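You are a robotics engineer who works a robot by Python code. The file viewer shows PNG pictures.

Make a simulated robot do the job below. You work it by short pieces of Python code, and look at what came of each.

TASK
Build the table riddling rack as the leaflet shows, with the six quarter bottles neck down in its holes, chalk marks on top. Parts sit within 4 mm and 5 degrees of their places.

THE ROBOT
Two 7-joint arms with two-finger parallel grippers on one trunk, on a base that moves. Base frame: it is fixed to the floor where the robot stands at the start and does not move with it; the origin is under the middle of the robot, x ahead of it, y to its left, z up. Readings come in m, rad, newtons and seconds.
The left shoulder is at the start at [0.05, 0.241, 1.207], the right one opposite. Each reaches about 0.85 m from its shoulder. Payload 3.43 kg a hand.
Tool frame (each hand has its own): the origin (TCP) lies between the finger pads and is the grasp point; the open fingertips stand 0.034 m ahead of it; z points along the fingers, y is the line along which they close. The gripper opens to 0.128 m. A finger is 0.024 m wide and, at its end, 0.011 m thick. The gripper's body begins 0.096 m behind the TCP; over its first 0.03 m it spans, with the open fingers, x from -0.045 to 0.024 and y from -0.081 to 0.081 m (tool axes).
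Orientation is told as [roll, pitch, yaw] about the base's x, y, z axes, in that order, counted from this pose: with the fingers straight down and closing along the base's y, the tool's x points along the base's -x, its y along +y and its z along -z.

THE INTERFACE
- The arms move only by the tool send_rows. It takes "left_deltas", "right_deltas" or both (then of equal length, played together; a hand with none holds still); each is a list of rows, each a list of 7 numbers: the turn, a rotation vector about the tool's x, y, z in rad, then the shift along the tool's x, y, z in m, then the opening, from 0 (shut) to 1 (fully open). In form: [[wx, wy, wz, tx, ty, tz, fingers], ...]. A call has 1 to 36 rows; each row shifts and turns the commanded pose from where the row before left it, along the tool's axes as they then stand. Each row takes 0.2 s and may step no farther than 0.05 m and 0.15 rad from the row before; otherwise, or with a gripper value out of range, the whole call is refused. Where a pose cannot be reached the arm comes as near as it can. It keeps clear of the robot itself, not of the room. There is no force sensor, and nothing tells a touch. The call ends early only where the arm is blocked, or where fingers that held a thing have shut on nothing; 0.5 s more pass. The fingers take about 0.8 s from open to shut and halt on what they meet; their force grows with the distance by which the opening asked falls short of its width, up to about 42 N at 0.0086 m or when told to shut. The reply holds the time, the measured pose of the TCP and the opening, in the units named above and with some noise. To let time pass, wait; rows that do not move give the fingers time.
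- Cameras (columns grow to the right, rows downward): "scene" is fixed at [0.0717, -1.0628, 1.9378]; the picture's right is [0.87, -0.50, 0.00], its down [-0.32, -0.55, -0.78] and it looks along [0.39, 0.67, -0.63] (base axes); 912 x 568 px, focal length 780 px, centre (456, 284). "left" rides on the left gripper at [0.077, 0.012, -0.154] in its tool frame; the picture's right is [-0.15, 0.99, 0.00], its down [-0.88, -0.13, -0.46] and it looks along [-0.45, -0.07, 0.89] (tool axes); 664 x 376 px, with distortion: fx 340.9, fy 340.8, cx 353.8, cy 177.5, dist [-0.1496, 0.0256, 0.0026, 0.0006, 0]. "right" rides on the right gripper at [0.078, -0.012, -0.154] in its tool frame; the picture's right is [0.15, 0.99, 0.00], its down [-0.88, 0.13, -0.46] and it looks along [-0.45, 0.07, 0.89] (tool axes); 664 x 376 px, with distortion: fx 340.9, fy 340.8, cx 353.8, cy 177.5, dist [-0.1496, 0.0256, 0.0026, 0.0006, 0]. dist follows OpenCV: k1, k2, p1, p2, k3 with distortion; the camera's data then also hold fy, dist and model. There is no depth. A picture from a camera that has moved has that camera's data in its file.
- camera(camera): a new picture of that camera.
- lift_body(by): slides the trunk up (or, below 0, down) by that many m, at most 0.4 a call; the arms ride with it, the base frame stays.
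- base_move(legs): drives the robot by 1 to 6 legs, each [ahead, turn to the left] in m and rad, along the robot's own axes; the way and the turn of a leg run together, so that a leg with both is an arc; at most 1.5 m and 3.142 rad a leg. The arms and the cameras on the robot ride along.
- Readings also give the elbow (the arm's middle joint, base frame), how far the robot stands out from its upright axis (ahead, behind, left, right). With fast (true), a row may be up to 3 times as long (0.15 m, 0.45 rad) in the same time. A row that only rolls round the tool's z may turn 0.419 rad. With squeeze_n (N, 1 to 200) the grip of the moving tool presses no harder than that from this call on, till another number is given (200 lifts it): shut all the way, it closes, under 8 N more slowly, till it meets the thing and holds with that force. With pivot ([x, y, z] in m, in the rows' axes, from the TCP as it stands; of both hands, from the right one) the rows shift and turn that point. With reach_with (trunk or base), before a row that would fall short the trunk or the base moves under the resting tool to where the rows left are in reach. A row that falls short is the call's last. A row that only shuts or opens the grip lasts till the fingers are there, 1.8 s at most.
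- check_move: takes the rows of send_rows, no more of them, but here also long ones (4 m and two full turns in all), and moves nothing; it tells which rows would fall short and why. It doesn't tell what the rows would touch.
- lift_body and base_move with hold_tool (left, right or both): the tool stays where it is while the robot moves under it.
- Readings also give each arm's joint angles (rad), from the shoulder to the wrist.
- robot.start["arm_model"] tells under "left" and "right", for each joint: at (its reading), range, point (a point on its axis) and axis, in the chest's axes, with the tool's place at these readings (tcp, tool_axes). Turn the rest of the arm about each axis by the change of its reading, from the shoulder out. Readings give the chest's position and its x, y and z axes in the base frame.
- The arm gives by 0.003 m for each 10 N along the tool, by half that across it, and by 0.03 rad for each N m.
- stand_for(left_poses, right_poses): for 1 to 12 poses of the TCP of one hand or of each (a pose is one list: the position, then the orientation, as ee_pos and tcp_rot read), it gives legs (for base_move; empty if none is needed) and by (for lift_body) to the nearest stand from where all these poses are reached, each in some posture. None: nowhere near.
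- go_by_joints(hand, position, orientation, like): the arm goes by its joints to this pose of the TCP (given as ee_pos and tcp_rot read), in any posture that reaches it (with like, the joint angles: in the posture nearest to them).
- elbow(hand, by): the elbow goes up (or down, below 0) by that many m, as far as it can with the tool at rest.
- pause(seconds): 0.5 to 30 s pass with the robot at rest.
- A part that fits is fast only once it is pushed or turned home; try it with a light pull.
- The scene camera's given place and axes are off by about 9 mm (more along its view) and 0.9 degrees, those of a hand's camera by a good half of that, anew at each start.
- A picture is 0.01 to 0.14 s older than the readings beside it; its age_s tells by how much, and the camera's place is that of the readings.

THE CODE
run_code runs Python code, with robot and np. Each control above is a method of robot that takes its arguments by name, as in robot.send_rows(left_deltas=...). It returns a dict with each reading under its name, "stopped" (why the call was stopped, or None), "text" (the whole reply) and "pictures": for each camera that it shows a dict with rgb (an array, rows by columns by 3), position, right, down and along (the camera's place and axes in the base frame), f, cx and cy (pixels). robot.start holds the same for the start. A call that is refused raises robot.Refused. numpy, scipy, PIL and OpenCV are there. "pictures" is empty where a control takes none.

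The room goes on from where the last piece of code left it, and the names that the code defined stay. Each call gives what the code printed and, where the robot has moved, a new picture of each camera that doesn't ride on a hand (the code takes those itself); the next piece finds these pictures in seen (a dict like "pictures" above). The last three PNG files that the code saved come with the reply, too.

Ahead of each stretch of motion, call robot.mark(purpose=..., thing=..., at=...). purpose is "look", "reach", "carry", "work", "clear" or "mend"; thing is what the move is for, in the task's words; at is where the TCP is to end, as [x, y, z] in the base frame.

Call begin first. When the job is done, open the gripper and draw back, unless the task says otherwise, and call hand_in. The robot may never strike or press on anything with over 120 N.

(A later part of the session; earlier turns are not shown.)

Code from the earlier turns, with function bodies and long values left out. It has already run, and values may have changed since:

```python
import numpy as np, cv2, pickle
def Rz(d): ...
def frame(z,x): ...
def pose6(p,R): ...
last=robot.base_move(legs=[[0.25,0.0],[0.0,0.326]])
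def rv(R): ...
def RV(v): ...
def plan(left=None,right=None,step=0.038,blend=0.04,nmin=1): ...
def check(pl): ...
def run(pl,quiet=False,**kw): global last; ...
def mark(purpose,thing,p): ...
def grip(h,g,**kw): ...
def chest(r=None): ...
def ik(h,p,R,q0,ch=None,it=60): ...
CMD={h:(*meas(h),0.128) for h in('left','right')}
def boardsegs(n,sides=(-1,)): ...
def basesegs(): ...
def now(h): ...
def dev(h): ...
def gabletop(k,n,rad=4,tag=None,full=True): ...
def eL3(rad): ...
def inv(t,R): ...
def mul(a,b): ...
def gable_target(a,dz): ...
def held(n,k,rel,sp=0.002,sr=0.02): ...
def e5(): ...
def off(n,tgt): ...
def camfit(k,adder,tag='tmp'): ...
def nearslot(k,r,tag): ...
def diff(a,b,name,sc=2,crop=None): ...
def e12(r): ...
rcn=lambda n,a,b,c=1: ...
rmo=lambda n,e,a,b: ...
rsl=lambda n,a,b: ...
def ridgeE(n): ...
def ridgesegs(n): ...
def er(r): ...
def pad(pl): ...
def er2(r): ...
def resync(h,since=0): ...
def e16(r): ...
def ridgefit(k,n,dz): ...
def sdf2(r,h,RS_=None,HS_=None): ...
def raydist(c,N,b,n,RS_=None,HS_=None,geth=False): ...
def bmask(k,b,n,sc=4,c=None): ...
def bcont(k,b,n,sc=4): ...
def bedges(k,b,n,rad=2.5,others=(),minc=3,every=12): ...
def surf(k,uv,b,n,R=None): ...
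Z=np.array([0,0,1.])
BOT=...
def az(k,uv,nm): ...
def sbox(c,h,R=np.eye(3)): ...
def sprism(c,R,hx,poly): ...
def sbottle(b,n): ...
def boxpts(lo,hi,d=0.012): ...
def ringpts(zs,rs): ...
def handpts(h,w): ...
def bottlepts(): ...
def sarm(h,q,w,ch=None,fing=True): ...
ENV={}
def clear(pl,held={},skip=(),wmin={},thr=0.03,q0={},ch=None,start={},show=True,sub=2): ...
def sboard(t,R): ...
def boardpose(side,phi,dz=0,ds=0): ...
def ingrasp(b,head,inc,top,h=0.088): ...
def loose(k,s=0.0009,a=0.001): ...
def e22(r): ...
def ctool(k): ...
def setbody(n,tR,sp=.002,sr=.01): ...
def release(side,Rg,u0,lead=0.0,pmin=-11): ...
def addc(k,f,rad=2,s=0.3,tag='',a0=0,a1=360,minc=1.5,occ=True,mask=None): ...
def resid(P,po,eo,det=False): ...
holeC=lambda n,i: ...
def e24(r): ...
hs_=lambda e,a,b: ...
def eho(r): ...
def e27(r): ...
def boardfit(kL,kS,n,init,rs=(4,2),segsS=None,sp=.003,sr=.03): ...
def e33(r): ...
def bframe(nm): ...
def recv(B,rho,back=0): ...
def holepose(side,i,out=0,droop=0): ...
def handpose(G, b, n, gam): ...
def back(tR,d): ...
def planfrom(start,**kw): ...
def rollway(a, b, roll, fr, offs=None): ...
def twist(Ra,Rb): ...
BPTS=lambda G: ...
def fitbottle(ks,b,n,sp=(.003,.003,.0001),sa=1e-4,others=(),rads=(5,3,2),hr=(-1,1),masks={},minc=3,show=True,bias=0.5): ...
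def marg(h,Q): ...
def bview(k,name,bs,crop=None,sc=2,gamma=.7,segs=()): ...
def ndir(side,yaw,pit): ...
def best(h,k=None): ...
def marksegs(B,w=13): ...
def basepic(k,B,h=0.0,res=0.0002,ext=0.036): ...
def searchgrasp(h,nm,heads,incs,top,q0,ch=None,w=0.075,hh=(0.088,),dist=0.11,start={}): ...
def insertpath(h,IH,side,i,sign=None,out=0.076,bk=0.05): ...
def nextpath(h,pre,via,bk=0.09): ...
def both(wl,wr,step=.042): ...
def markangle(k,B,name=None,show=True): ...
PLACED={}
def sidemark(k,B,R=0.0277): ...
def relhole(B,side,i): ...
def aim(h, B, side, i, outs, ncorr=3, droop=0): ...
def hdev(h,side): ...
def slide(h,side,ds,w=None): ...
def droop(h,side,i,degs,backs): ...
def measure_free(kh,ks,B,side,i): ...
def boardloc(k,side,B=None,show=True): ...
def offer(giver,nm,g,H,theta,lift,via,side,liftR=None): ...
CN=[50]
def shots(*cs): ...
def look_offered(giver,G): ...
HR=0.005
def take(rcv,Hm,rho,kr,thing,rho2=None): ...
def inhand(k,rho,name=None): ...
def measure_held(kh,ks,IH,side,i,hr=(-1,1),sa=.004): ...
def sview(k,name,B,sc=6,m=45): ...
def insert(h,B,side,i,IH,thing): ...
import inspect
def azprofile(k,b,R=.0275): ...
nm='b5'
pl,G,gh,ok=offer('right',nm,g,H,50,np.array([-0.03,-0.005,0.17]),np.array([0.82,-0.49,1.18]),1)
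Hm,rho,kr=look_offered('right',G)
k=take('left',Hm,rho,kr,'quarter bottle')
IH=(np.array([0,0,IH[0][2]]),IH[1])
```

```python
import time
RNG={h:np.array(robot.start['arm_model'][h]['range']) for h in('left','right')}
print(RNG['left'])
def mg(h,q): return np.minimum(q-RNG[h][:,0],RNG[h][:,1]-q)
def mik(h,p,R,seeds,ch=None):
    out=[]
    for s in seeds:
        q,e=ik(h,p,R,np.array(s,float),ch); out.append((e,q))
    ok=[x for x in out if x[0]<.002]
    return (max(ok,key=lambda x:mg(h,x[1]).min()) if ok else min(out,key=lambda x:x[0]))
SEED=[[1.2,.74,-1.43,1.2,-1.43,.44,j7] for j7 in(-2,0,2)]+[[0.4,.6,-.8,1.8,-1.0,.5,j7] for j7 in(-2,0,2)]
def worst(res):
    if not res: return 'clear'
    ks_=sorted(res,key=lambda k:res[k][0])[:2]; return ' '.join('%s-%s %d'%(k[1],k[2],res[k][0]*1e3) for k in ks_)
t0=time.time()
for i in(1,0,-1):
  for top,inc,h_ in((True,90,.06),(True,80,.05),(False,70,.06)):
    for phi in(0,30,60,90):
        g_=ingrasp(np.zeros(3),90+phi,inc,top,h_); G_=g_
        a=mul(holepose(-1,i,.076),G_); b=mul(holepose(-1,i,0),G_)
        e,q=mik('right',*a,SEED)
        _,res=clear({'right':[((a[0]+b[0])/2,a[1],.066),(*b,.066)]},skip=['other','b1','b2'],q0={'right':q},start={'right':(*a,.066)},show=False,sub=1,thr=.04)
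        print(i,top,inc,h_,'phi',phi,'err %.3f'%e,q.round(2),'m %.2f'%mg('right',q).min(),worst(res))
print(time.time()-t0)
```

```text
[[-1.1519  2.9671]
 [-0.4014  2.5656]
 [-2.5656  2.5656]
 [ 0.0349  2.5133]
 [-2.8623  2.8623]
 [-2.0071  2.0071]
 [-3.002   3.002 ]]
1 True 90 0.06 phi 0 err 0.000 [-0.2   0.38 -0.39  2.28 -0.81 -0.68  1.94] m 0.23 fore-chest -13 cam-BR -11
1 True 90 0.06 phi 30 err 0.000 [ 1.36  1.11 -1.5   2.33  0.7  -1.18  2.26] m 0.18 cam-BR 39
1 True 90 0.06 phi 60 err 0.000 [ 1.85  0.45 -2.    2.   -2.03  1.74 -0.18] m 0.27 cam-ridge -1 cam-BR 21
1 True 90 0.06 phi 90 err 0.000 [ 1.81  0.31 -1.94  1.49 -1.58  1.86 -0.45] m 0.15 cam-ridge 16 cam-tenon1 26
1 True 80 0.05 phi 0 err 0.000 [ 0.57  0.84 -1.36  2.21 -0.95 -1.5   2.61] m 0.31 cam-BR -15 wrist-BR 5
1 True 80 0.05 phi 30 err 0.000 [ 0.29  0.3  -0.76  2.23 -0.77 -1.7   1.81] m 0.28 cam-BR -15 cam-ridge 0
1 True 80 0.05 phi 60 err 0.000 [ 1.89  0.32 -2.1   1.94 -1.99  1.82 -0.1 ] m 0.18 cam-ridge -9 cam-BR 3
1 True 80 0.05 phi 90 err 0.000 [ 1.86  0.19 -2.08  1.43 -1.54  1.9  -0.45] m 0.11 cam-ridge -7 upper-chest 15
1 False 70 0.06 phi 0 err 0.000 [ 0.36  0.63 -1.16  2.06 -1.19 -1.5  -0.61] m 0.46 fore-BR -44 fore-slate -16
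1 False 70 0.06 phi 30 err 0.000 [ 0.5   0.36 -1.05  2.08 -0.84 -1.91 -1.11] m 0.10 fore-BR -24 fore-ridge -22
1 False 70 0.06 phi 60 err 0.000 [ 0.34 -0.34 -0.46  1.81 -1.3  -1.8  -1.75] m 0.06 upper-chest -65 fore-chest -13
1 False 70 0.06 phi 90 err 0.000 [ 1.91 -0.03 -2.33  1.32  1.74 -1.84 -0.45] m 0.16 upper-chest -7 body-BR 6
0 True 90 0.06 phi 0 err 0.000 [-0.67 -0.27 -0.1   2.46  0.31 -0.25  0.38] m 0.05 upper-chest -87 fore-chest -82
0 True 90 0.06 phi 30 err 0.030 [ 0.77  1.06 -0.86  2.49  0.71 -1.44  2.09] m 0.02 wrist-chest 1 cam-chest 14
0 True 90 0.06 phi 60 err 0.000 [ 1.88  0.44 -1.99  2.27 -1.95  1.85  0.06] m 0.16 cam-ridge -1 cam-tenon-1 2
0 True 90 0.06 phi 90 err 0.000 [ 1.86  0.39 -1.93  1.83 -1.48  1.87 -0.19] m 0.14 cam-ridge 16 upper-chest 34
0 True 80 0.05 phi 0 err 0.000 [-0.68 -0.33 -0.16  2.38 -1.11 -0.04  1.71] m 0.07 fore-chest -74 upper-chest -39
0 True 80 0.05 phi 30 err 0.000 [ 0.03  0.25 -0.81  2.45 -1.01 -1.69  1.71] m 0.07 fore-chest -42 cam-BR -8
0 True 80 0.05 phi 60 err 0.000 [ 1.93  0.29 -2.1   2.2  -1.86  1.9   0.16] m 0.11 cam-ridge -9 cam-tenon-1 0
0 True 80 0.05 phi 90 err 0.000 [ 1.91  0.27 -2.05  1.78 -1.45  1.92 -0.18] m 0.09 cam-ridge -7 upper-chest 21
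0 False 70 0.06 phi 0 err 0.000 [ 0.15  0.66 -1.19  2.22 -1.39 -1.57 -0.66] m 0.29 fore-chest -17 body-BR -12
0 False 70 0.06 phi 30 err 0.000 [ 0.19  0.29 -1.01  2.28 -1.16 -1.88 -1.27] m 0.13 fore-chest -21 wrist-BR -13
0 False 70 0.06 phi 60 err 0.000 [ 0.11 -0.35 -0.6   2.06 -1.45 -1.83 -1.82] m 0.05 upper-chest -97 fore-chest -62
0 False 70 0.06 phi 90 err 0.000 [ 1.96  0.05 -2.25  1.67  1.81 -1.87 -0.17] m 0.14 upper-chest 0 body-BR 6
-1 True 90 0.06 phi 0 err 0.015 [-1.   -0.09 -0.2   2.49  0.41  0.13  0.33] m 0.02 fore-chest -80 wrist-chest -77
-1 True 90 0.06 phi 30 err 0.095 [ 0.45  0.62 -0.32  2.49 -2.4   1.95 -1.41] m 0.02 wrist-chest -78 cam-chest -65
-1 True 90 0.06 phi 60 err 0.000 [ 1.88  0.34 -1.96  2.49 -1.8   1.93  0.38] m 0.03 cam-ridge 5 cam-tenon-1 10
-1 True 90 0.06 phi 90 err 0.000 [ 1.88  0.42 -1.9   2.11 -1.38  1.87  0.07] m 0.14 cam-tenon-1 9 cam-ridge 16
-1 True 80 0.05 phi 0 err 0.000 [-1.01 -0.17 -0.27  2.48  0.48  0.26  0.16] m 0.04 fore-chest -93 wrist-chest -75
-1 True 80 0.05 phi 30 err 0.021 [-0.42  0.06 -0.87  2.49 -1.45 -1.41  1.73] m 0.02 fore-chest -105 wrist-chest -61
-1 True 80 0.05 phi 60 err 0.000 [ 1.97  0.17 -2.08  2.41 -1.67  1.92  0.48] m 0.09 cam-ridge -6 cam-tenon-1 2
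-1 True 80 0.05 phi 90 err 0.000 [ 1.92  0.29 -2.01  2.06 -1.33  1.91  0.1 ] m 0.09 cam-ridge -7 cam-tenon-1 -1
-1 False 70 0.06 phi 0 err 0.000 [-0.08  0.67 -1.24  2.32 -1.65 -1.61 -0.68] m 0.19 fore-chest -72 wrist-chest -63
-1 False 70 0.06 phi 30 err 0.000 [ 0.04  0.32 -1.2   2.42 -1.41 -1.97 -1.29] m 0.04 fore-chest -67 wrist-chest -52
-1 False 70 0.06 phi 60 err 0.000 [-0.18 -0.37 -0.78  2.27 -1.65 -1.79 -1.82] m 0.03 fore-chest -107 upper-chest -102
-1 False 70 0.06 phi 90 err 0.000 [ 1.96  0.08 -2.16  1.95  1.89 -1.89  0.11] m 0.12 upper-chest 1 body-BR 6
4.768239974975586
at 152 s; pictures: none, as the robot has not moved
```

```python
print(chest()); print({k:last[k] for k in last if 'stand' in k or 'out' in k or 'ahead' in k}); print([k for k in last])
c0=chest()
def chrot(d,dz=0,fw=0): 
    R=Rz(d)@c0[1]; return (c0[0]+[0,0,dz]+R[:,0]*fw,R)
qL=np.array([1.6,0.3,-1.5,1.0,1.5,-0.5,0.])
for d in(0,-15):
    print('turn',d)
    for nm_,hs in(('b2',(-40,-55,-70)),('b1',(-50,-65,-80)),('b3',(-30,-45,-60))):
        sv={k:ENV.pop(k) for k in ('b2',) if nm_!='b2'}
        searchgrasp('left',nm_,hs,(50,),False,qL,ch=chrot(d))
        ENV.update(sv)
```

```text
(array([ 0.239 , -0.0807,  1.2062]), array([[ 1.    , -0.0091,  0.0003],
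       [ 0.0091,  1.    ,  0.0001],
       [-0.0003, -0.0001,  1.    ]]))
{"right joints allow a turn about the tool's z of": [2.443, -5.061], 'stands out': [0.542, 0.28, 0.564, 0.527]}
['stopped', 'text', 'clock', 'left_ee_pos', 'left_tcp_rot', 'left_grip_width', 'left_joint angles', 'left_elbow', 'right_ee_pos', 'right_tcp_rot', 'right_grip_width', 'right_joint angles', 'right_elbow', "right joints allow a turn about the tool's z of", 'trunk travel left (down, up)', 'robot x, y, heading', 'stands out', 'chest position', 'chest axes', 'pictures']
turn 0
b2 -40 50 0.088 err 0.002 [ 0.88 -0.38 -1.57  1.32  0.14 -1.17  1.09] ('upper', 'chest') -47
b2 -55 50 0.088 err 0.000 [ 1.17 -0.3  -1.76  1.37  0.45 -0.88  1.09] ('upper', 'chest') -24
b2 -70 50 0.088 err 0.000 [ 1.25 -0.23 -1.8   1.34  0.73 -0.61  0.75] ('upper', 'chest') -14
b1 -50 50 0.088 err 0.047 [ 0.67 -0.38 -1.66  1.47  0.01 -1.26  1.  ] ('fore', 'chest') -56
b1 -65 50 0.088 err 0.000 [ 0.7  -0.38 -1.57  1.47  0.2  -1.07  0.69] ('upper', 'chest') -50
b1 -80 50 0.088 err 0.000 [ 1.1  -0.34 -1.77  1.45  0.61 -0.74  0.7 ] ('upper', 'chest') -32
b3 -30 50 0.088 err 0.083 [ 1.06 -0.38 -1.54  0.88  0.33 -0.88  1.09] ('upper', 'chest') -38
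b3 -45 50 0.088 err 0.048 [ 1.1  -0.38 -1.54  0.83  0.56 -0.67  0.75] ('upper', 'chest') -32
b3 -60 50 0.088 err 0.038 [ 1.23 -0.38 -1.73  0.75  1.12 -0.45  0.32] ('upper', 'chest') -36
turn -15
b2 -40 50 0.088 err 0.000 [ 1.2  -0.17 -1.78  1.52  0.32 -1.28  1.52] ('cam', 'slate') 0
b2 -55 50 0.088 err 0.000 [ 1.21 -0.03 -1.76  1.6   0.36 -1.03  1.3 ] ('body', 'b1') 30
b2 -70 50 0.088 err 0.000 [ 1.24  0.07 -1.75  1.6   0.51 -0.76  0.99] ('cam', 'BR') 12
b1 -50 50 0.088 err 0.000 [ 1.05 -0.34 -1.79  1.55  0.22 -1.37  1.44] ('wrist', 'chest') -51
b1 -65 50 0.088 err 0.000 [ 1.16 -0.22 -1.82  1.64  0.31 -1.1   1.31] ('wrist', 'chest') -21
b1 -80 50 0.088 err 0.000 [ 1.19 -0.12 -1.8   1.65  0.46 -0.83  1.02] ('cam', 'slate') 16
b3 -30 50 0.088 err 0.000 [ 1.22 -0.33 -1.68  0.86  0.45 -0.98  1.32] ('upper', 'chest') 12
b3 -45 50 0.088 err 0.000 [ 1.27 -0.19 -1.72  0.99  0.58 -0.76  1.11] ('upper', 'chest') 24
b3 -60 50 0.088 err 0.000 [ 1.31 -0.11 -1.77  0.99  0.89 -0.52  0.72] ('upper', 'chest') 30
at 152 s; pictures: none, as the robot has not moved
```

```python
qR=np.array([1.2,1.2,-1.3,1.5,-1.0,1.3,0.])
for d,fw in((-15,0),(-19,0),(-23,0),(-19,.03),(-23,.04)):
    ch=chrot(d,0,fw); print('turn',d,fw)
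    for nm_,hs in(('b2',(-55,)),('b1',(-70,-80)),('b3',(-45,-55))):
        sv={k:ENV.pop(k) for k in ('b2',) if nm_!='b2'}
        searchgrasp('left',nm_,hs,(45,),False,qL,ch=ch)
        ENV.update(sv)
    for i in(1,-1):
        a=recv(holepose(-1,i,.076),-90); b=recv(holepose(-1,i,0),-90)
        q,e=ik('right',*a,qR,ch)
        qq,res=clear({'right':[((a[0]+b[0])/2,a[1],.066),(*b,.066)]},skip=['other','b2'],q0={'right':q},start={'right':(*a,.066)},show=False,sub=1,thr=.04,ch=ch)
        print('   ins',i,'err %.3f'%e,q.round(2),'m %.2f'%mg('right',q).min(),worst(res))
```

```text
turn -15 0
b2 -55 45 0.088 err 0.000 [ 1.29 -0.07 -1.79  1.56  0.53 -1.02  1.27] ('body', 'b1') 29
b1 -70 45 0.088 err 0.000 [ 1.25 -0.22 -1.82  1.61  0.52 -1.02  1.2 ] ('wrist', 'chest') 7
b1 -80 45 0.088 err 0.000 [ 1.28 -0.17 -1.82  1.61  0.62 -0.85  1.  ] ('cam', 'slate') 24
b3 -45 45 0.088 err 0.000 [ 1.32 -0.23 -1.74  0.92  0.78 -0.78  1.  ] ('upper', 'chest') 23
b3 -55 45 0.088 err 0.000 [ 1.34 -0.18 -1.77  0.93  0.96 -0.64  0.75] ('upper', 'chest') 27
   ins 1 err 0.000 [ 1.19  0.57 -0.93  1.12 -1.11  1.58 -2.88] m 0.12 body-b3 0 fing-b3 39
   ins -1 err 0.000 [ 0.99  1.1  -0.96  1.88 -0.92  1.31 -2.75] m 0.25 body-b1 26
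turn -19 0
b2 -55 45 0.088 err 0.000 [ 1.29  0.01 -1.78  1.63  0.51 -1.06  1.32] ('body', 'b1') 29
b1 -70 45 0.088 err 0.000 [ 1.26 -0.16 -1.82  1.66  0.49 -1.05  1.26] ('wrist', 'chest') 7
b1 -80 45 0.088 err 0.000 [ 1.28 -0.1  -1.81  1.66  0.58 -0.89  1.05] ('cam', 'slate') 24
b3 -45 45 0.088 err 0.000 [ 1.33 -0.12 -1.75  1.03  0.74 -0.82  1.09] ('upper', 'chest') 41
b3 -55 45 0.088 err 0.000 [ 1.35 -0.06 -1.77  1.05  0.88 -0.67  0.85] ('upper', 'chest') 45
   ins 1 err 0.000 [ 1.75  0.46 -2.1   1.   -0.19  1.31  2.98] m 0.02 body-b3 0 fing-b3 39
   ins -1 err 0.000 [ 2.09  0.9  -2.38  1.81 -0.23  1.    2.98] m 0.02 body-b1 26
turn -23 0
b2 -55 45 0.088 err 0.000 [ 1.29  0.09 -1.78  1.69  0.48 -1.1   1.36] ('body', 'b1') 29
b1 -70 45 0.088 err 0.000 [ 1.27 -0.1  -1.82  1.72  0.47 -1.09  1.31] ('wrist', 'chest') 7
b1 -80 45 0.088 err 0.000 [ 1.28 -0.03 -1.81  1.72  0.55 -0.93  1.11] ('cam', 'slate') 24
b3 -45 45 0.088 err 0.000 [ 1.34 -0.01 -1.74  1.14  0.69 -0.86  1.16] ('fing', 'leaflet') 49
b3 -55 45 0.088 err 0.000 [ 1.36  0.05 -1.76  1.16  0.82 -0.71  0.94] ('fing', 'leaflet') 48
   ins 1 err 0.000 [ 1.7   0.33 -2.05  0.86 -0.21  1.38  2.98] m 0.02 body-b3 0 fing-b3 39
   ins -1 err 0.000 [ 2.02  0.8  -2.3   1.74 -0.22  1.02  2.97] m 0.03 body-b1 26
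turn -19 0.03
b2 -55 45 0.088 err 0.000 [ 1.28  0.   -1.8   1.71  0.46 -1.14  1.38] ('body', 'b1') 29
b1 -70 45 0.088 err 0.000 [ 1.24 -0.19 -1.84  1.73  0.45 -1.13  1.32] ('wrist', 'chest') 7
b1 -80 45 0.088 err 0.000 [ 1.26 -0.12 -1.83  1.74  0.53 -0.96  1.13] ('cam', 'slate') 24
b3 -45 45 0.088 err 0.000 [ 1.33 -0.08 -1.75  1.19  0.66 -0.9   1.19] ('fing', 'leaflet') 49
b3 -55 45 0.088 err 0.000 [ 1.35 -0.01 -1.76  1.21  0.77 -0.75  0.99] ('fing', 'leaflet') 48
   ins 1 err 0.000 [ 1.82  0.55 -2.16  1.21 -0.17  1.2   2.98] m 0.02 body-b3 0 fing-b3 39
   ins -1 err 0.000 [ 2.18  0.94 -2.47  1.94 -0.23  0.93  2.97] m 0.03 body-b1 26
turn -23 0.04
b2 -55 45 0.088 err 0.000 [ 1.28  0.08 -1.8   1.81  0.43 -1.21  1.44] ('body', 'b1') 29
b1 -70 45 0.088 err 0.000 [ 1.25 -0.13 -1.85  1.8   0.42 -1.19  1.39] ('wrist', 'chest') 7
b1 -80 45 0.088 err 0.000 [ 1.26 -0.06 -1.83  1.82  0.48 -1.03  1.2 ] ('cam', 'slate') 24
b3 -45 45 0.088 err 0.000 [ 1.33  0.04 -1.74  1.34  0.6  -0.97  1.28] ('fing', 'leaflet') 49
b3 -55 45 0.088 err 0.000 [ 1.34  0.11 -1.76  1.36  0.69 -0.81  1.09] ('fing', 'leaflet') 48
   ins 1 err 0.000 [ 1.8   0.45 -2.13  1.17 -0.16  1.22  2.98] m 0.02 body-b3 0 fing-b3 39
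   ins -1 err 0.000 [ 2.11  0.86 -2.38  1.91 -0.23  0.93  2.98] m 0.02 body-b1 26
at 152 s; pictures: none, as the robot has not moved
```

```python
CH0={k:ENV[k] for k in('chest','head')}; C0=(np.array([0.238,-0.080,1.207]),c0[1].copy())
def setchest(ch):
    T=mul(C0,inv(*ch))
    for k in CH0: ENV[k]=(lambda f:(lambda X:f(X@T[1].T+T[0])))(CH0[k])
print(CH0['chest'](np.array([[.5,-.08,1.2],[.24,.3,1.2],[.5,-.08,1.0],[.5,-.08,.8]])),CH0['head'](np.array([[.5,-.08,1.5]])))
ch=chrot(-18); setchest(ch)
for nm_,hs,gone in(('b3',(-55,-62,-70),()),('b2',(-50,-58,-65),()),('b1',(-65,-72,-80),('b2',))):
    sv={k:ENV.pop(k) for k in gone}
    searchgrasp('left',nm_,hs,(45,),False,qL,ch=ch); ENV.update(sv)
for i,gone in((1,['b3']),(1,['b2']),(0,['b2']),(0,['b2','b3']),(-1,['b1','b2','b3'])):
    q=qR
    for r_ in(0,45,90,135,180,225):
        a=recv(holepose(-1,i,.076),r_); b=recv(holepose(-1,i,0),r_)
        q,e=ik('right',*a,q,ch)
        qq,res=clear({'right':[(*a,.066),((a[0]+b[0])/2,a[1],.066),(*b,.066)]},held={'right':BPTS((np.array([0,0,HR]),Rz(r_)))},skip=['other','BR','BL','ridge','p4','p6','gable1','gable-1']+gone,q0={'right':q},start={'right':(*a,.066)},show=False,sub=1,thr=.05,ch=ch)
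        print('   ins',i,gone,r_,'err %.3f'%e,q.round(2),'m %.2f'%mg('right',q).min(),worst(res))
setchest(C0)
```

```text
[0.1294 0.2115 0.1291 0.1682] [0.1048]
b3 -55 45 0.088 err 0.000 [ 1.35 -0.09 -1.77  1.02  0.9  -0.67  0.83] ('upper', 'chest') 4
b3 -62 45 0.088 err 0.000 [ 1.36 -0.07 -1.78  1.    1.08 -0.58  0.59] ('upper', 'chest') 7
b3 -70 45 0.088 err 0.000 [ 1.36 -0.05 -1.76  0.95  1.34 -0.52  0.22] ('upper', 'chest') 9
b2 -50 45 0.088 err 0.000 [ 1.29 -0.05 -1.79  1.59  0.49 -1.13  1.39] ('upper', 'chest') 8
b2 -58 45 0.088 err 0.000 [ 1.3   0.01 -1.78  1.62  0.53 -1.    1.25] ('upper', 'chest') 15
b2 -65 45 0.088 err 0.000 [ 1.31  0.06 -1.78  1.62  0.59 -0.89  1.11] ('upper', 'chest') 20
b1 -65 45 0.088 err 0.000 [ 1.25 -0.22 -1.82  1.64  0.47 -1.13  1.33] ('upper', 'chest') -13
b1 -72 45 0.088 err 0.000 [ 1.26 -0.17 -1.82  1.65  0.51 -1.01  1.21] ('upper', 'chest') -6
b1 -80 45 0.088 err 0.000 [ 1.28 -0.12 -1.82  1.65  0.59 -0.88  1.04] ('upper', 'chest') 0
   ins 1 ['b3'] 0 err 0.000 [ 1.3   0.52 -1.13  1.03 -0.99  1.53 -1.38] m 0.48 body-b2 18 held-base 38
   ins 1 ['b3'] 45 err 0.000 [ 1.34  0.53 -1.22  1.03 -0.91  1.5  -0.62] m 0.51 held-base 38
   ins 1 ['b3'] 90 err 0.000 [ 1.39  0.54 -1.33  1.03 -0.83  1.46  0.14] m 0.55 held-base 38 body-b2 40
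   ins 1 ['b3'] 135 err 0.000 [ 1.45  0.55 -1.45  1.03 -0.74  1.42  0.88] m 0.58 body-b2 25 held-base 38
   ins 1 ['b3'] 180 err 0.000 [ 1.51  0.56 -1.57  1.03 -0.64  1.39  1.63] m 0.62 body-b2 38 held-base 38
   ins 1 ['b3'] 225 err 0.000 [ 1.58  0.55 -1.71  1.03 -0.53  1.36  2.36] m 0.64 cam-b2 20 held-base 38
   ins 1 ['b2'] 0 err 0.000 [ 1.3   0.52 -1.13  1.03 -0.99  1.53 -1.38] m 0.48 body-b3 32 held-base 38
   ins 1 ['b2'] 45 err 0.000 [ 1.34  0.53 -1.22  1.03 -0.91  1.5  -0.62] m 0.51 body-b3 3 fing-b3 37
   ins 1 ['b2'] 90 err 0.000 [ 1.39  0.54 -1.33  1.03 -0.83  1.46  0.14] m 0.55 body-b3 12 held-base 38
   ins 1 ['b2'] 135 err 0.000 [ 1.45  0.55 -1.45  1.03 -0.74  1.42  0.88] m 0.58 cam-b3 7 held-base 38
   ins 1 ['b2'] 180 err 0.000 [ 1.51  0.56 -1.57  1.03 -0.64  1.39  1.63] m 0.62 cam-b3 1 held-base 38
   ins 1 ['b2'] 225 err 0.000 [ 1.58  0.55 -1.71  1.03 -0.53  1.36  2.36] m 0.64 body-b3 5 fing-b3 37
   ins 0 ['b2'] 0 err 0.000 [ 1.2   0.79 -1.11  1.49 -0.94  1.4  -1.25] m 0.60 held-base 39
   ins 0 ['b2'] 45 err 0.000 [ 1.27  0.81 -1.23  1.49 -0.87  1.36 -0.5 ] m 0.65 held-base 39
   ins 0 ['b2'] 90 err 0.000 [ 1.36  0.83 -1.36  1.49 -0.8   1.31  0.24] m 0.70 held-base 39
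   ins 0 ['b2'] 135 err 0.000 [ 1.45  0.83 -1.49  1.49 -0.72  1.27  0.98] m 0.74 cam-b3 33 held-base 39
   ins 0 ['b2'] 180 err 0.000 [ 1.54  0.83 -1.64  1.49 -0.63  1.23  1.71] m 0.78 held-base 39
   ins 0 ['b2'] 225 err 0.000 [ 1.65  0.82 -1.79  1.49 -0.53  1.19  2.43] m 0.57 held-base 39
   ins 0 ['b2', 'b3'] 0 err 0.000 [ 1.2   0.79 -1.11  1.49 -0.94  1.4  -1.25] m 0.60 held-base 39
   ins 0 ['b2', 'b3'] 45 err 0.000 [ 1.27  0.81 -1.23  1.49 -0.87  1.36 -0.5 ] m 0.65 held-base 39
   ins 0 ['b2', 'b3'] 90 err 0.000 [ 1.36  0.83 -1.36  1.49 -0.8   1.31  0.24] m 0.70 held-base 39
   ins 0 ['b2', 'b3'] 135 err 0.000 [ 1.45  0.83 -1.49  1.49 -0.72  1.27  0.98] m 0.74 held-base 39
   ins 0 ['b2', 'b3'] 180 err 0.000 [ 1.54  0.83 -1.64  1.49 -0.63  1.23  1.71] m 0.78 held-base 39
   ins 0 ['b2', 'b3'] 225 err 0.000 [ 1.65  0.82 -1.79  1.49 -0.53  1.19  2.43] m 0.57 held-base 39
   ins -1 ['b1', 'b2', 'b3'] 0 err 0.000 [ 1.12  1.04 -1.11  1.83 -0.89  1.3  -1.21] m 0.68 held-base 39
   ins -1 ['b1', 'b2', 'b3'] 45 err 0.000 [ 1.21  1.05 -1.23  1.83 -0.84  1.26 -0.46] m 0.68 held-base 39
   ins -1 ['b1', 'b2', 'b3'] 90 err 0.000 [ 1.3   1.07 -1.34  1.83 -0.79  1.22  0.29] m 0.68 held-base 39
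   ins -1 ['b1', 'b2', 'b3'] 135 err 0.000 [ 1.4   1.08 -1.47  1.83 -0.75  1.19  1.04] m 0.68 held-base 39
   ins -1 ['b1', 'b2', 'b3'] 180 err 0.000 [ 1.5   1.08 -1.59  1.83 -0.69  1.16  1.79] m 0.68 held-base 39
   ins -1 ['b1', 'b2', 'b3'] 225 err 0.000 [ 1.6   1.07 -1.72  1.83 -0.64  1.13  2.53] m 0.48 held-base 39
at 152 s; pictures: none, as the robot has not moved
```

```python
gl=[ingrasp(BOT['b3'],-66,45,False),ingrasp(BOT['b2'],-62,45,False),ingrasp(BOT['b1'],-80,45,False)]
rp=[recv(holepose(-1,1,.076),90),recv(holepose(-1,1,0),90),recv(holepose(-1,-1,0),90)]
print(pose6(*gl[0]))
r=robot.stand_for(left_poses=[pose6(*x) for x in gl]+[pose6(*back(x,.11)) for x in gl],right_poses=[pose6(*x) for x in rp]); print(r['text'])
def longrow(a,b,w=.6): return list(rv(a[1].T@b[1]))+list((b[0]-a[0])@a[1])+[w]
def vcheck(Ls,Rs,ch):
    T=mul(chest(),inv(*ch)); out={}
    for h,S in(('left',Ls),('right',Rs)):
        a=CMD[h][:2]; rows=[]
        for s in S:
            b=a if s is None else mul(T,s[:2]); rows.append([float(x) for x in longrow(a,b)]); a=b
        out[h+'_deltas']=rows
    return robot.check_move(**out)['text']
for d,fw in((-18,0),(-24,.03)):
    ch=chrot(d,0,fw)
    rw=(np.array([.55,-.62,1.25]),frame(ndir(-1,30,20),Z)@Rz(150))
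    for g_ in gl:
        up=(np.array([.68,-0.1,1.15]),frame(ndir(1,25,25),-Z))
        print(d,fw,vcheck([None,up,back(g_,.11),g_],[rw,None,None,None],ch))
```

```text
[0.7799287279594621, -0.42228927666822663, 0.888265703091224, 1.1102230246251565e-16, -0.7853981633974481, -1.1519173063162573]
legs: [[0.0, 1.25], [-0.2372, 0.0], [0.0, -1.773]]
by: 0.0
-18 0 every row is in reach
-18 0 every row is in reach
-18 0 every row is in reach
-24 0.03 left hand would fall short: row 2, 3 (row 2: joint 4 at its end (1 is at the shoulder); short by 0.026 m and 0.419 rad; another posture of the arm reaches the last pose; with reach_with the robot looks for a place from which the rows are in reach)
-24 0.03 left hand would fall short: row 2, 3 (row 2: joint 4 at its end (1 is at the shoulder); short by 0.026 m and 0.419 rad; another posture of the arm reaches the last pose; with reach_with the robot looks for a place from which the rows are in reach)
-24 0.03 left hand would fall short: row 2, 3, 4 (row 2: joint 4 at its end (1 is at the shoulder); short by 0.026 m and 0.419 rad; another posture of the arm reaches the last pose; with reach_with the robot looks for a place from which the rows are in reach)
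at 152 s; pictures: scene
```

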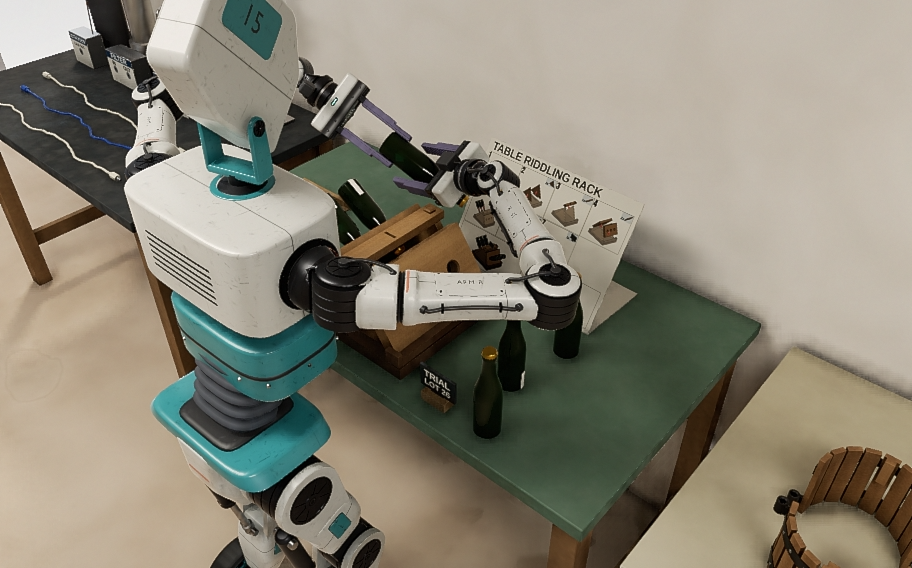

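```python
TURN=-20
ch2=chrot(TURN); T20=mul(chest(),inv(*ch2))   # post-turn pose -> pre-turn pose
HB2=np.array([0.655,-0.30,1.18]); N2=ndir(-1,30,28)
def thetaof(R): return np.degrees(np.arctan2(*(frame(R[:,2],Z).T@R)[1::-1,0]))
rw=mul(T20,recv((HB2,frame(N2,Z)),71,.085))
a=(*back(CMD['right'],0.085),0.085); b=(*rw,0.08); tw=twist(a[1],b[1]); print(thetaof(a[1]),tw,a[0],rw[0])
wr=([a]+rollway(a,b,tw,[.3,1],[(-.02,-.04,0),(0,0,0)]),[.03,.05])
pl=both(insertpath('left',IH,1,-1,bk=0.055),wr)
clear(pl,held={'left':BPTS(IH)},wmin={'left':.0544}); print(check(pl))
```

```text
152.58508357712535 -81.03219969838243 [ 0.7076 -0.1554  1.1621] [ 0.6927 -0.2141  1.2176]
twist 48
left maxerr 0.0001 q [ 1.3   1.64 -1.42  1.85  2.52 -1.34  0.02] margins [1.33 0.93 1.14 0.55 0.31 0.62 1.28] elb [0.284 0.472 1.209]
right maxerr 0.0002 q [ 1.48  1.12 -1.05  1.86 -0.85  1.11  0.59] margins [1.49 1.27 1.15 0.58 2.01 0.9  1.22] elb [ 0.445 -0.591  1.202]
  clear: l.held-other 13mm@1; l.held-BL 15mm@15; l.held-p4 20mm@12.5; r.fing-other 26mm@0.5; l.fing-other 27mm@0.5 | rows 15
every row is in reach
at 152 s; pictures: scene
```

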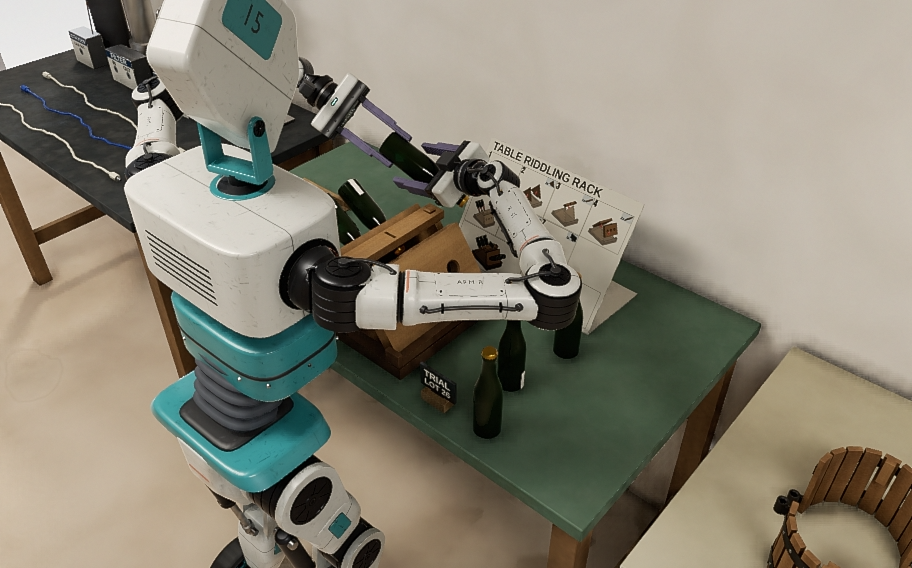

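```python
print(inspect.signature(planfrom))
setchest(ch2)
g3=ingrasp(BOT['b3'],-66,45,False); pre3=back(g3,.11)
G3=mul(inv(*bframe('b3')),g3); H3=handpose(G3,HB2,N2,-30); gh3=mul(H3,G3); print('gh',gh3[0],gh3[1][:,2],'mark',thetaof(H3[1]),'twist',twist(g3[1],gh3[1]))
svC=dict(CMD)
for bk_ in(.085,.16):
    rw2=(*recv((HB2,frame(N2,Z)),71,bk_),.08); qr,_=ik('right',rw2[0],rw2[1],np.array([1.48,1.12,-1.05,1.86,-.85,1.11,.59]),ch2)
    up=(pre3[0]+[-0.01,.07,.13],g3[1],.08); ql,_=ik('left',up[0],up[1],np.array([1.5,.2,-1.7,1.2,1.2,-.6,.4]),ch2)
    CMD.update(left=up,right=rw2)
    pl_=plan(left=[(*pre3,.08),(*g3,.075)]); n=len(pl_['left']); pl_['right']=[rw2]*n
    qq,res=clear(pl_,skip=['b3'],q0={'left':ql,'right':qr},ch=ch2,thr=.05)
    ql2,_=ik('left',*g3,ql,ch2)
    CMD.update(left=(*g3,0.))
    pl_=both(([(g3[0]+[0.0,.01,.15],g3[1],0),(np.array([.76,-.30,1.15]),g3[1]@RV(rv(g3[1].T@gh3[1])*.3),0),(*gh3,0)],[.05,.08]),([(*recv((HB2,frame(N2,Z)),71,.0849),.08)],[.05]))
    qq,res=clear(pl_,held={'left':BPTS(G3)},wmin={'left':.0544},skip=['b3'],q0={'left':ql2,'right':qr},ch=ch2,thr=.05)
    CMD.update(svC)
setchest(C0)
```

```text
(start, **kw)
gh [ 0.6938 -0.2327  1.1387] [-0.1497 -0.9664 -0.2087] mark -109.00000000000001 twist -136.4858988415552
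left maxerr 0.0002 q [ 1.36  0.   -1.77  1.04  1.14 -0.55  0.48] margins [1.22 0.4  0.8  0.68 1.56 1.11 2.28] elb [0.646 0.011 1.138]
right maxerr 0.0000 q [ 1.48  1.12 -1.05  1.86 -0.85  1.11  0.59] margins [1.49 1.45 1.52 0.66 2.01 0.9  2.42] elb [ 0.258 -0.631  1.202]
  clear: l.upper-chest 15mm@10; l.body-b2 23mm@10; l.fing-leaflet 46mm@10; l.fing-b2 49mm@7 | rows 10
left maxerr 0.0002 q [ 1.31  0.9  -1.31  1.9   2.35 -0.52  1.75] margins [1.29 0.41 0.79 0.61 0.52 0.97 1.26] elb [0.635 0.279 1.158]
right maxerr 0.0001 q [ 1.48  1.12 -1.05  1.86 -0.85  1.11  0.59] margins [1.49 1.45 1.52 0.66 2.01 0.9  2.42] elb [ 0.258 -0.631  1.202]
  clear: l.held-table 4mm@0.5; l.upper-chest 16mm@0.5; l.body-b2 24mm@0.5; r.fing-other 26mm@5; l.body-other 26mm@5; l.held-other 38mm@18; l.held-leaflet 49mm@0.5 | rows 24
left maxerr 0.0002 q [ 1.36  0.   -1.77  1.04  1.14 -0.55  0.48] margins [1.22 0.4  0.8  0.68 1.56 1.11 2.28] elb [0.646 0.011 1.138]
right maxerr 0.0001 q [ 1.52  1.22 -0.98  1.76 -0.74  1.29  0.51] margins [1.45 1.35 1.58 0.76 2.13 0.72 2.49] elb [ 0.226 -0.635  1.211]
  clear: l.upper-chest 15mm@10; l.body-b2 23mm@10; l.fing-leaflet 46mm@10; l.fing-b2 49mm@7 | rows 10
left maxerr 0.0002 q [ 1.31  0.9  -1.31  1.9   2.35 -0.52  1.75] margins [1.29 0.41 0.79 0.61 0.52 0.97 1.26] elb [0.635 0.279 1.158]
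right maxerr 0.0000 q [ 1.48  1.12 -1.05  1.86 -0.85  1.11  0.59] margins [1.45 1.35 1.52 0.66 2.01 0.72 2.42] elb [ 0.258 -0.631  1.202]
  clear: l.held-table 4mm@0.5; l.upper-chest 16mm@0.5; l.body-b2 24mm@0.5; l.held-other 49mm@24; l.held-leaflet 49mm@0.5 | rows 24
at 152 s; pictures: none, as the robot has not moved
```

```python
rw=mul(T20,recv((HB2,frame(N2,Z)),71,.16))
a=(*back(CMD['right'],0.085),0.085); b=(*rw,0.08); tw=twist(a[1],b[1])
wr=([a]+rollway(a,b,tw,[1]),[.05])
def insertpath2(h,IH,side,i,sign=None,out=0.076,bk=0.055,du=0.):
    a=(*back(CMD[h],bk),0.); b=(*mul(holepose(side,i,out),IH),0.); tw=twist(a[1],b[1])
    if sign and tw*sign<0: tw+=360*sign
    print('twist',round(tw))
    return [a]+rollway(a,b,tw,[.33,.7,1],[(du*.6,side*.03,.015),(du,side*.05,.04),(0,0,0)]),[.025,.15,.15]
pl=both(insertpath2('left',IH,1,-1,du=-.03),wr)
clear(pl,held={'left':BPTS(IH)},wmin={'left':.0544}); tx=check(pl); print(tx); assert 'every row' in tx
mark('carry','quarter bottle',mul(holepose(1,-1),IH)[0]); run(pl)
kh,ks=shots('left','scene')
B=measure_held(kh,[ks],IH,1,-1)
bview(kh,'a.png',[(B[0],B[1][:,2])],sc=1.6,segs=boardsegs('BL'))
```

```text
twist 48
left maxerr 0.0001 q [ 1.34  1.64 -1.46  1.85  2.52 -1.34  0.02] margins [1.33 0.9  1.11 0.53 0.29 0.63 1.28] elb [0.284 0.472 1.209]
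right maxerr 0.0001 q [ 1.51  1.22 -0.98  1.76 -0.74  1.29  0.51] margins [1.45 1.27 1.15 0.62 2.07 0.72 1.22] elb [ 0.416 -0.606  1.21 ]
  clear: l.held-other 13mm@1; l.held-BL 15mm@15; l.held-p4 25mm@14.5; r.fing-other 26mm@0.5; l.fing-other 27mm@0.5 | rows 15
every row is in reach
left p [0.5765 0.2373 1.0355] err mm [ 0.3  0.9 -0.9] rot deg [0.37 0.11 0.2 ] w 0.0544 
   q [1.285, 1.637, -1.408, 1.855, 2.515, -1.339, 0.023] elb [0.2836 0.4741 1.2094]
right p [ 0.6828 -0.2798  1.2539] err mm [ 1.7 -0.5  1.1] rot deg [-0.02  0.38  0.02] w 0.0815 
   q [1.552, 1.218, -1.028, 1.744, -0.723, 1.29, 0.503] elb [ 0.4154 -0.6074  1.2139]
  t 155.8 chest [ 0.2389 -0.0806  1.2061] stopped None
  cam corr [ 0.3 -0.1 -1.4 -0.5  1.  -0.9]
   L61 43 res -0.65 0.83   S61 26 res 0.42 1.08  shift mm [ 0.08  0.12 -0.35] tilt deg [ 0.21 -0.01  0.02]
mark: by centre 0.2, by stroke -5.6 deg; wedge 22.4
  side mark edges hand [0.  0.2] scene [array([-2.5, 20.2])]
  in hole frame (x up-slope, y, z in): base mm [ -2.3  -0.1 -75.6] cap mm [-4.6 -0.4] rot deg [ 0.08 -0.65 -0.11]
at 156 s; pictures: scene, a.png
```

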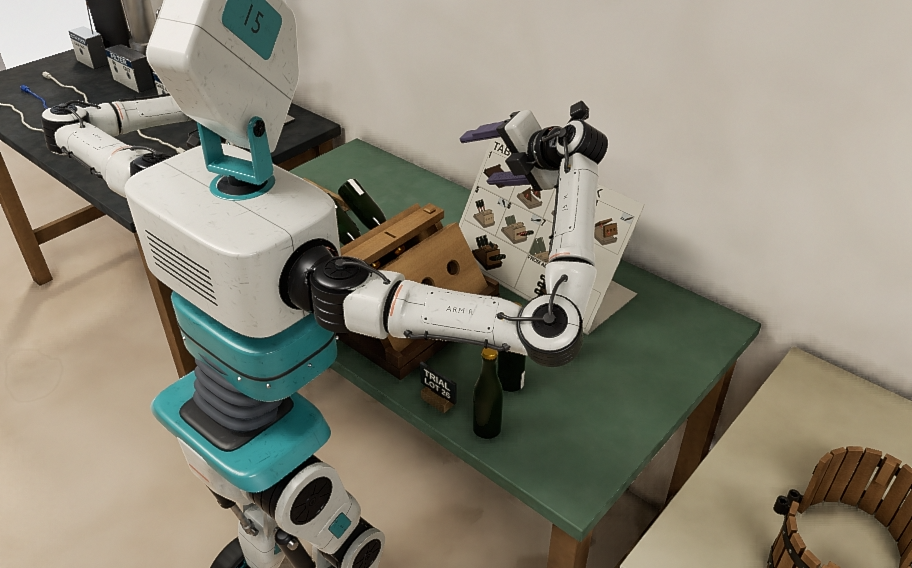

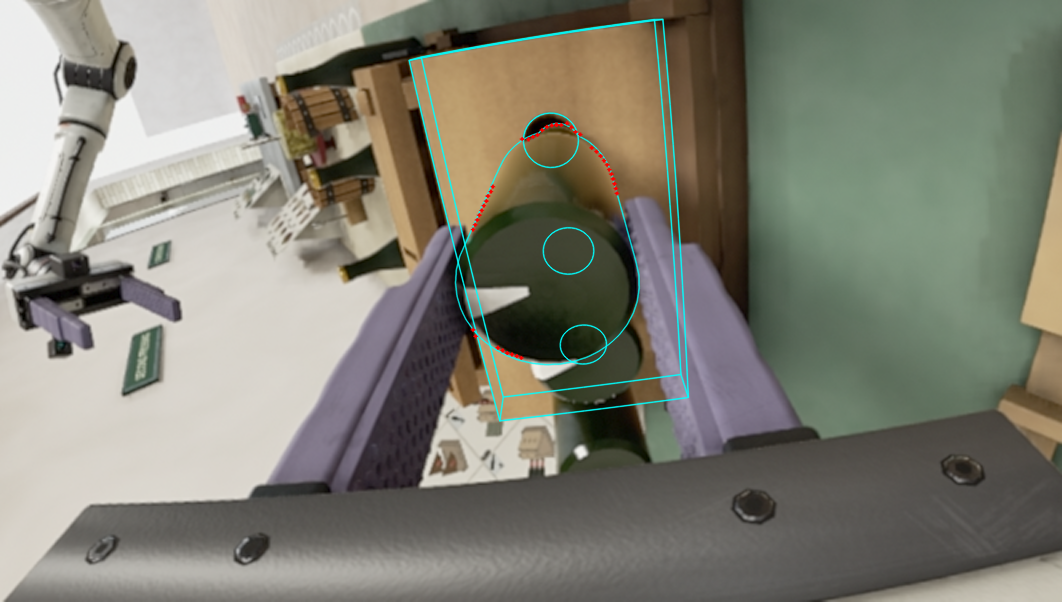

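```python
B=insert('left',B,1,-1,IH,'quarter bottle')
kh='L%d'%CN[0] if isinstance(CN,list) else 'L%d'%CN
bview(kh,'a.png',[(B[0],B[1][:,2])],sc=1.6,segs=boardsegs('BL'))
```

```text
dev in hole frame mm [-1.   0.  -0.4] deg [ 0.06 -0.39 -0.12]
  dev in hole frame mm [-0.5  0.6 -0.7] deg [ 0.07 -0.41 -0.07]
  dev in hole frame mm [-0.7  0.  -1.2] deg [-0.13 -0.77 -0.11]
  cam corr [ 0.9  0.3 -0.2 -0.3  0.   0.5]
   L62 22 res -0.55 0.84   S62 14 res 0.57 1.1  shift mm [-0.02  0.08 -0.27] tilt deg [ 0.15 -0.02  0.02]
mark: by centre 0.0, by stroke -5.6 deg; wedge 22.4
  side mark edges hand [0.  0.2] scene [array([-18.2,   5.2])]
  in hole frame (x up-slope, y, z in): base mm [-6.8 -0.6  1.3] cap mm [2.9 0.1] rot deg [-0.2   2.77  0.05]
at 161 s; pictures: scene, a.png
```

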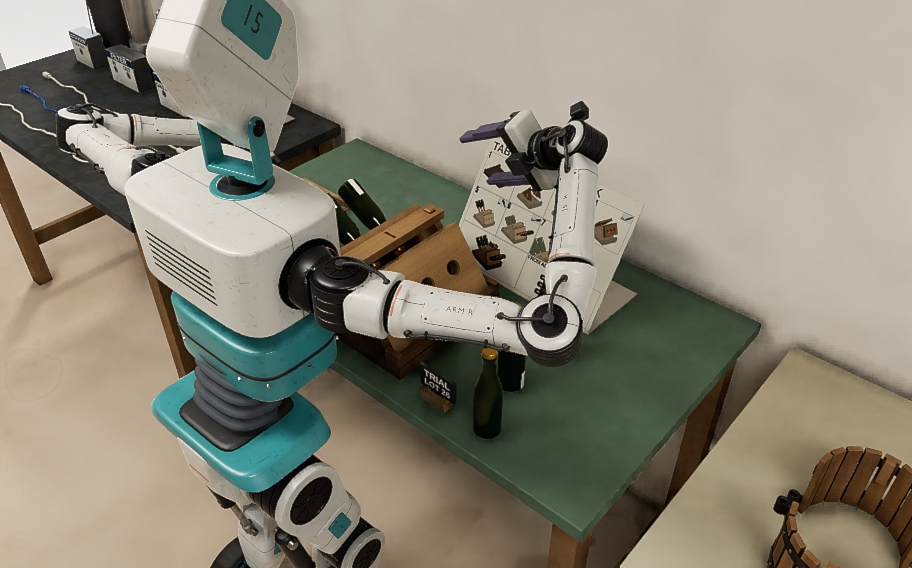

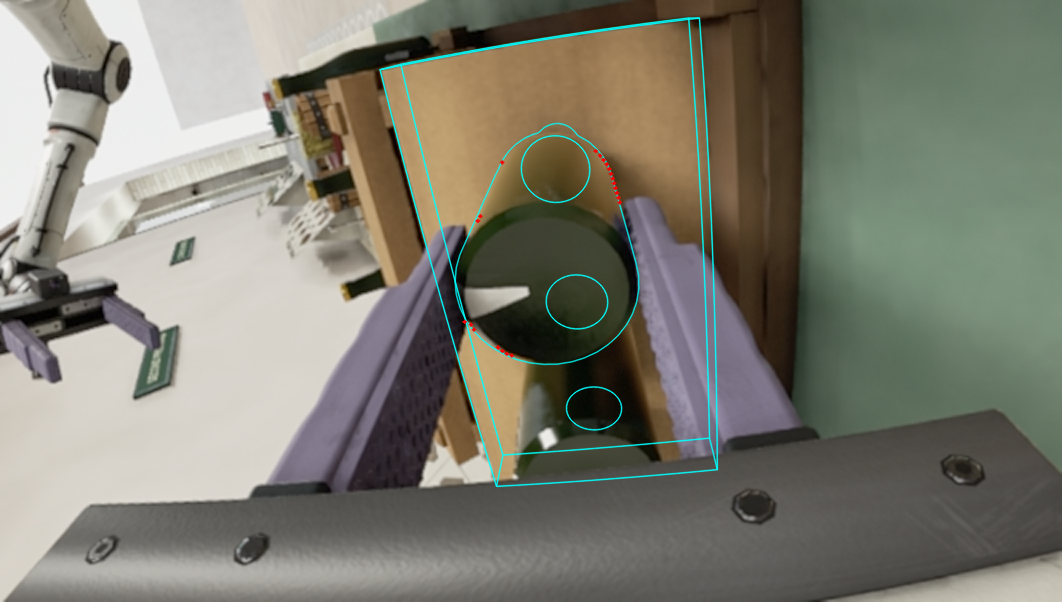

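```python
lb=back(CMD['left'],0.06)
mark('clear','quarter bottle',lb[0]); grip('left',0.08,quiet=True)
pl=plan(left=[(*lb,0.08)],step=0.025); run(pl,quiet=True)
kl,kr,ks=shots('left','right','scene')
Bf=measure_free(kl,[],B,1,-1)
bview(kl,'a.png',[(Bf[0],Bf[1][:,2])],sc=1.6)
bview(kr,'b.png',[],sc=1.6)
```

```text
cam corr [ 1.1 -1.3 -1.5  0.   0.7  0.6]
   L63 62 res -0.52 0.63  shift mm [ 1.02  1.56 -1.78] tilt deg [-0.09 -0.27  0.43]
mark: by centre 2.4, by stroke -2.9 deg; wedge 23.6
  side mark edges (np.float64(-25.25), np.float64(7.0))
  in hole frame (x up-slope, y, z in): base mm [-9.1 -1.6  1.1] cap mm [ 0.8 -2.7] rot deg [ 0.22  2.86 -3.56]
at 164 s; pictures: scene, a.png, b.png
```

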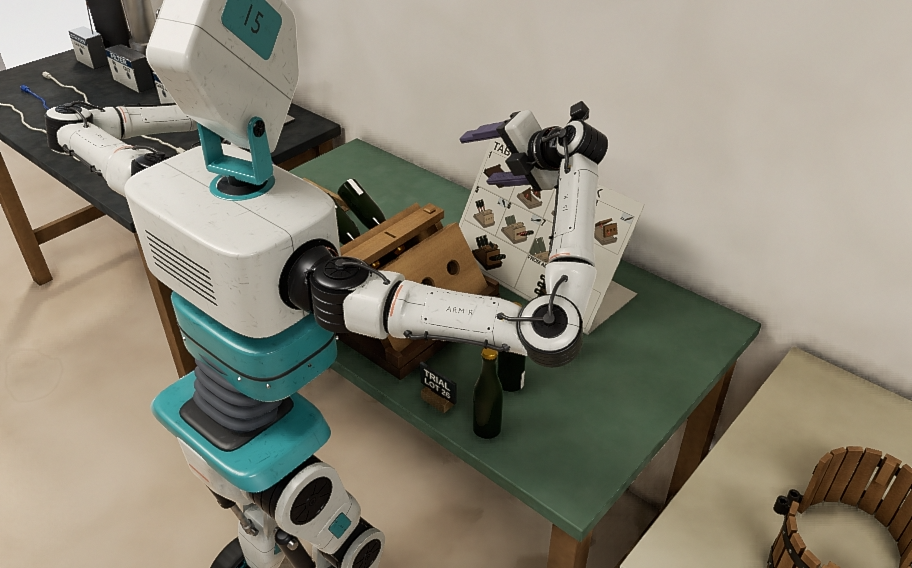

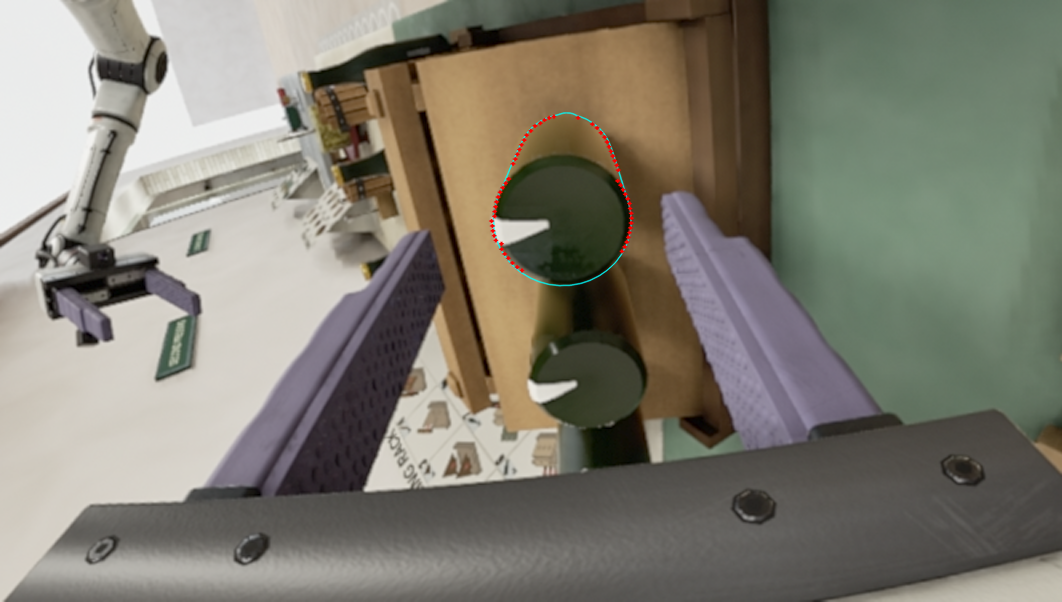

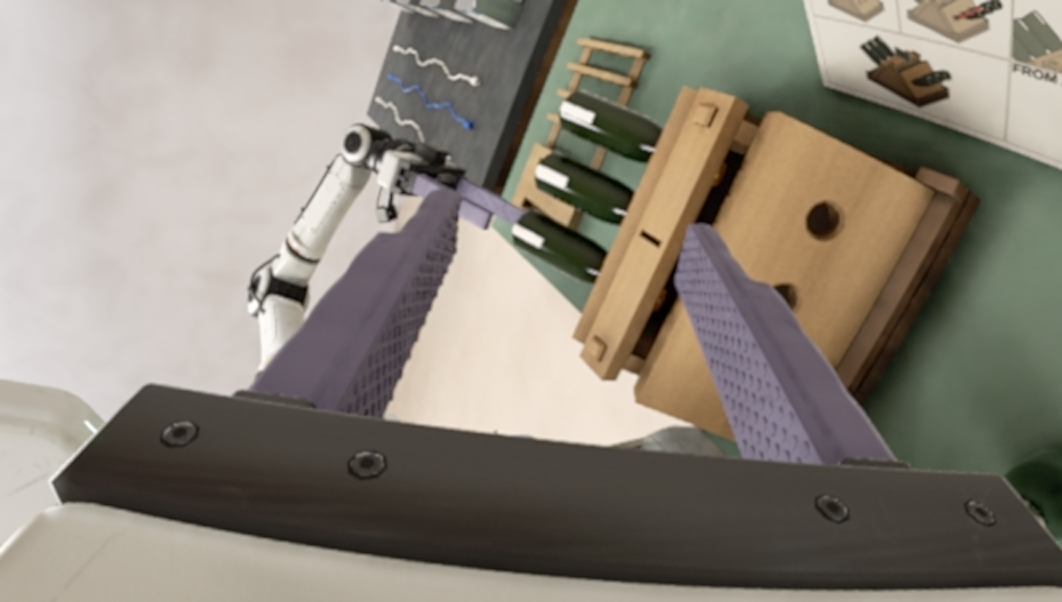

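```python
Bf=(B[0],frame(B[1][:,2],Z)); PLACED['b5']=Bf; ENV['p5']=sbottle(Bf[0],Bf[1][:,2])
def topmark(k,nm,show=False):
    P=PLACED[nm]; b_,n_=fitbottle([k],P[0],P[1][:,2],sp=.002,sa=.004,rads=(3,2),hr=(-1,.125),others=[(x[0],x[1][:,2]) for n,x in PLACED.items() if n!=nm],show=show)
    e=sidemark(k,(b_,frame(n_,Z)),.0275); print(k,nm,'edges',np.round(e,1),'centre %.1f'%np.mean(e)); return b_,n_
bs=[topmark(kr,n,True) for n in('b6','b4','b5')]
bview(kr,'a.png',bs,(300,40,440,190),6)
up=(pre3[0]+[-0.01,.07,.13],g3[1],.08); u0=(*mul(T20,up[:2]),.08); print(u0[0],thetaof(u0[1]))
a=CMD['left']; tw=twist(a[1],u0[1]); print(tw)
plU=plan(left=rollway(a,u0,tw,[.25,.6,1],[(-.04,.10,.08),(0,0,.06),(0,0,0)]),blend=[.07,.1],step=.042)
qq,res=clear(plU,thr=.06); print(check(plU))
ql,_=ik('left',u0[0],u0[1],np.array([1.5,.2,-1.7,1.2,1.2,-.6,.4])); qr=np.array(last['right_joint angles'])
for d in(-5,-10,-15,-20,-23):
    ch=chrot(d); setchest(ch); T=mul(ch,inv(*chest()))
    L_=(*mul(T,u0[:2]),.08); R_=(*mul(T,CMD['right'][:2]),.08)
    qq,res=clear({'left':[L_],'right':[R_]},start={'left':L_,'right':R_},q0={'left':ql,'right':qr},ch=ch,thr=.08,show=False,skip=['chest']); print(d,{k:round(v[0]*1e3) for k,v in res.items()})
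setchest(C0)
```

```text
R63 47 res -1.08 0.38  shift mm [0.6  0.77 0.58] tilt deg [-0.01  0.   -0.01]
R63 b6 edges [-16.2  22.2] centre 3.0
   R63 43 res -0.78 0.47  shift mm [1.76 0.57 0.26] tilt deg [-0.   -0.02  0.04]
R63 b4 edges [-14.8  19. ] centre 2.1
   R63 35 res -0.67 0.78  shift mm [2.49 1.23 0.56] tilt deg [ 0.   -0.02  0.02]
R63 b5 edges [-11.8  17.5] centre 2.9
[ 0.7768 -0.0984  1.0961] 179.99766531261588
61.370955202114146
left maxerr 0.0000 q [ 1.61  0.53 -1.44  1.83  1.24 -1.03  0.59] margins [1.35 0.88 1.13 0.43 0.28 0.67 2.41] elb [0.563 0.303 1.22 ]
  clear: l.fing-p5 27mm@0.5; l.fing-p4 52mm@5.5 | rows 14
every row is in reach
-5 {}
Traceback (most recent call last):
  File "code103", line 13, in <module>
    ch=chrot(d); setchest(ch); T=mul(ch,inv(*chest()))
                                             ~~~~~^^
ValueError: setting an array element with a sequence. The requested array has an inhomogeneous shape after 2 dimensions. The detected shape was (2, 3) + inhomogeneous part.
at 164 s; pictures: scene, a.png
```

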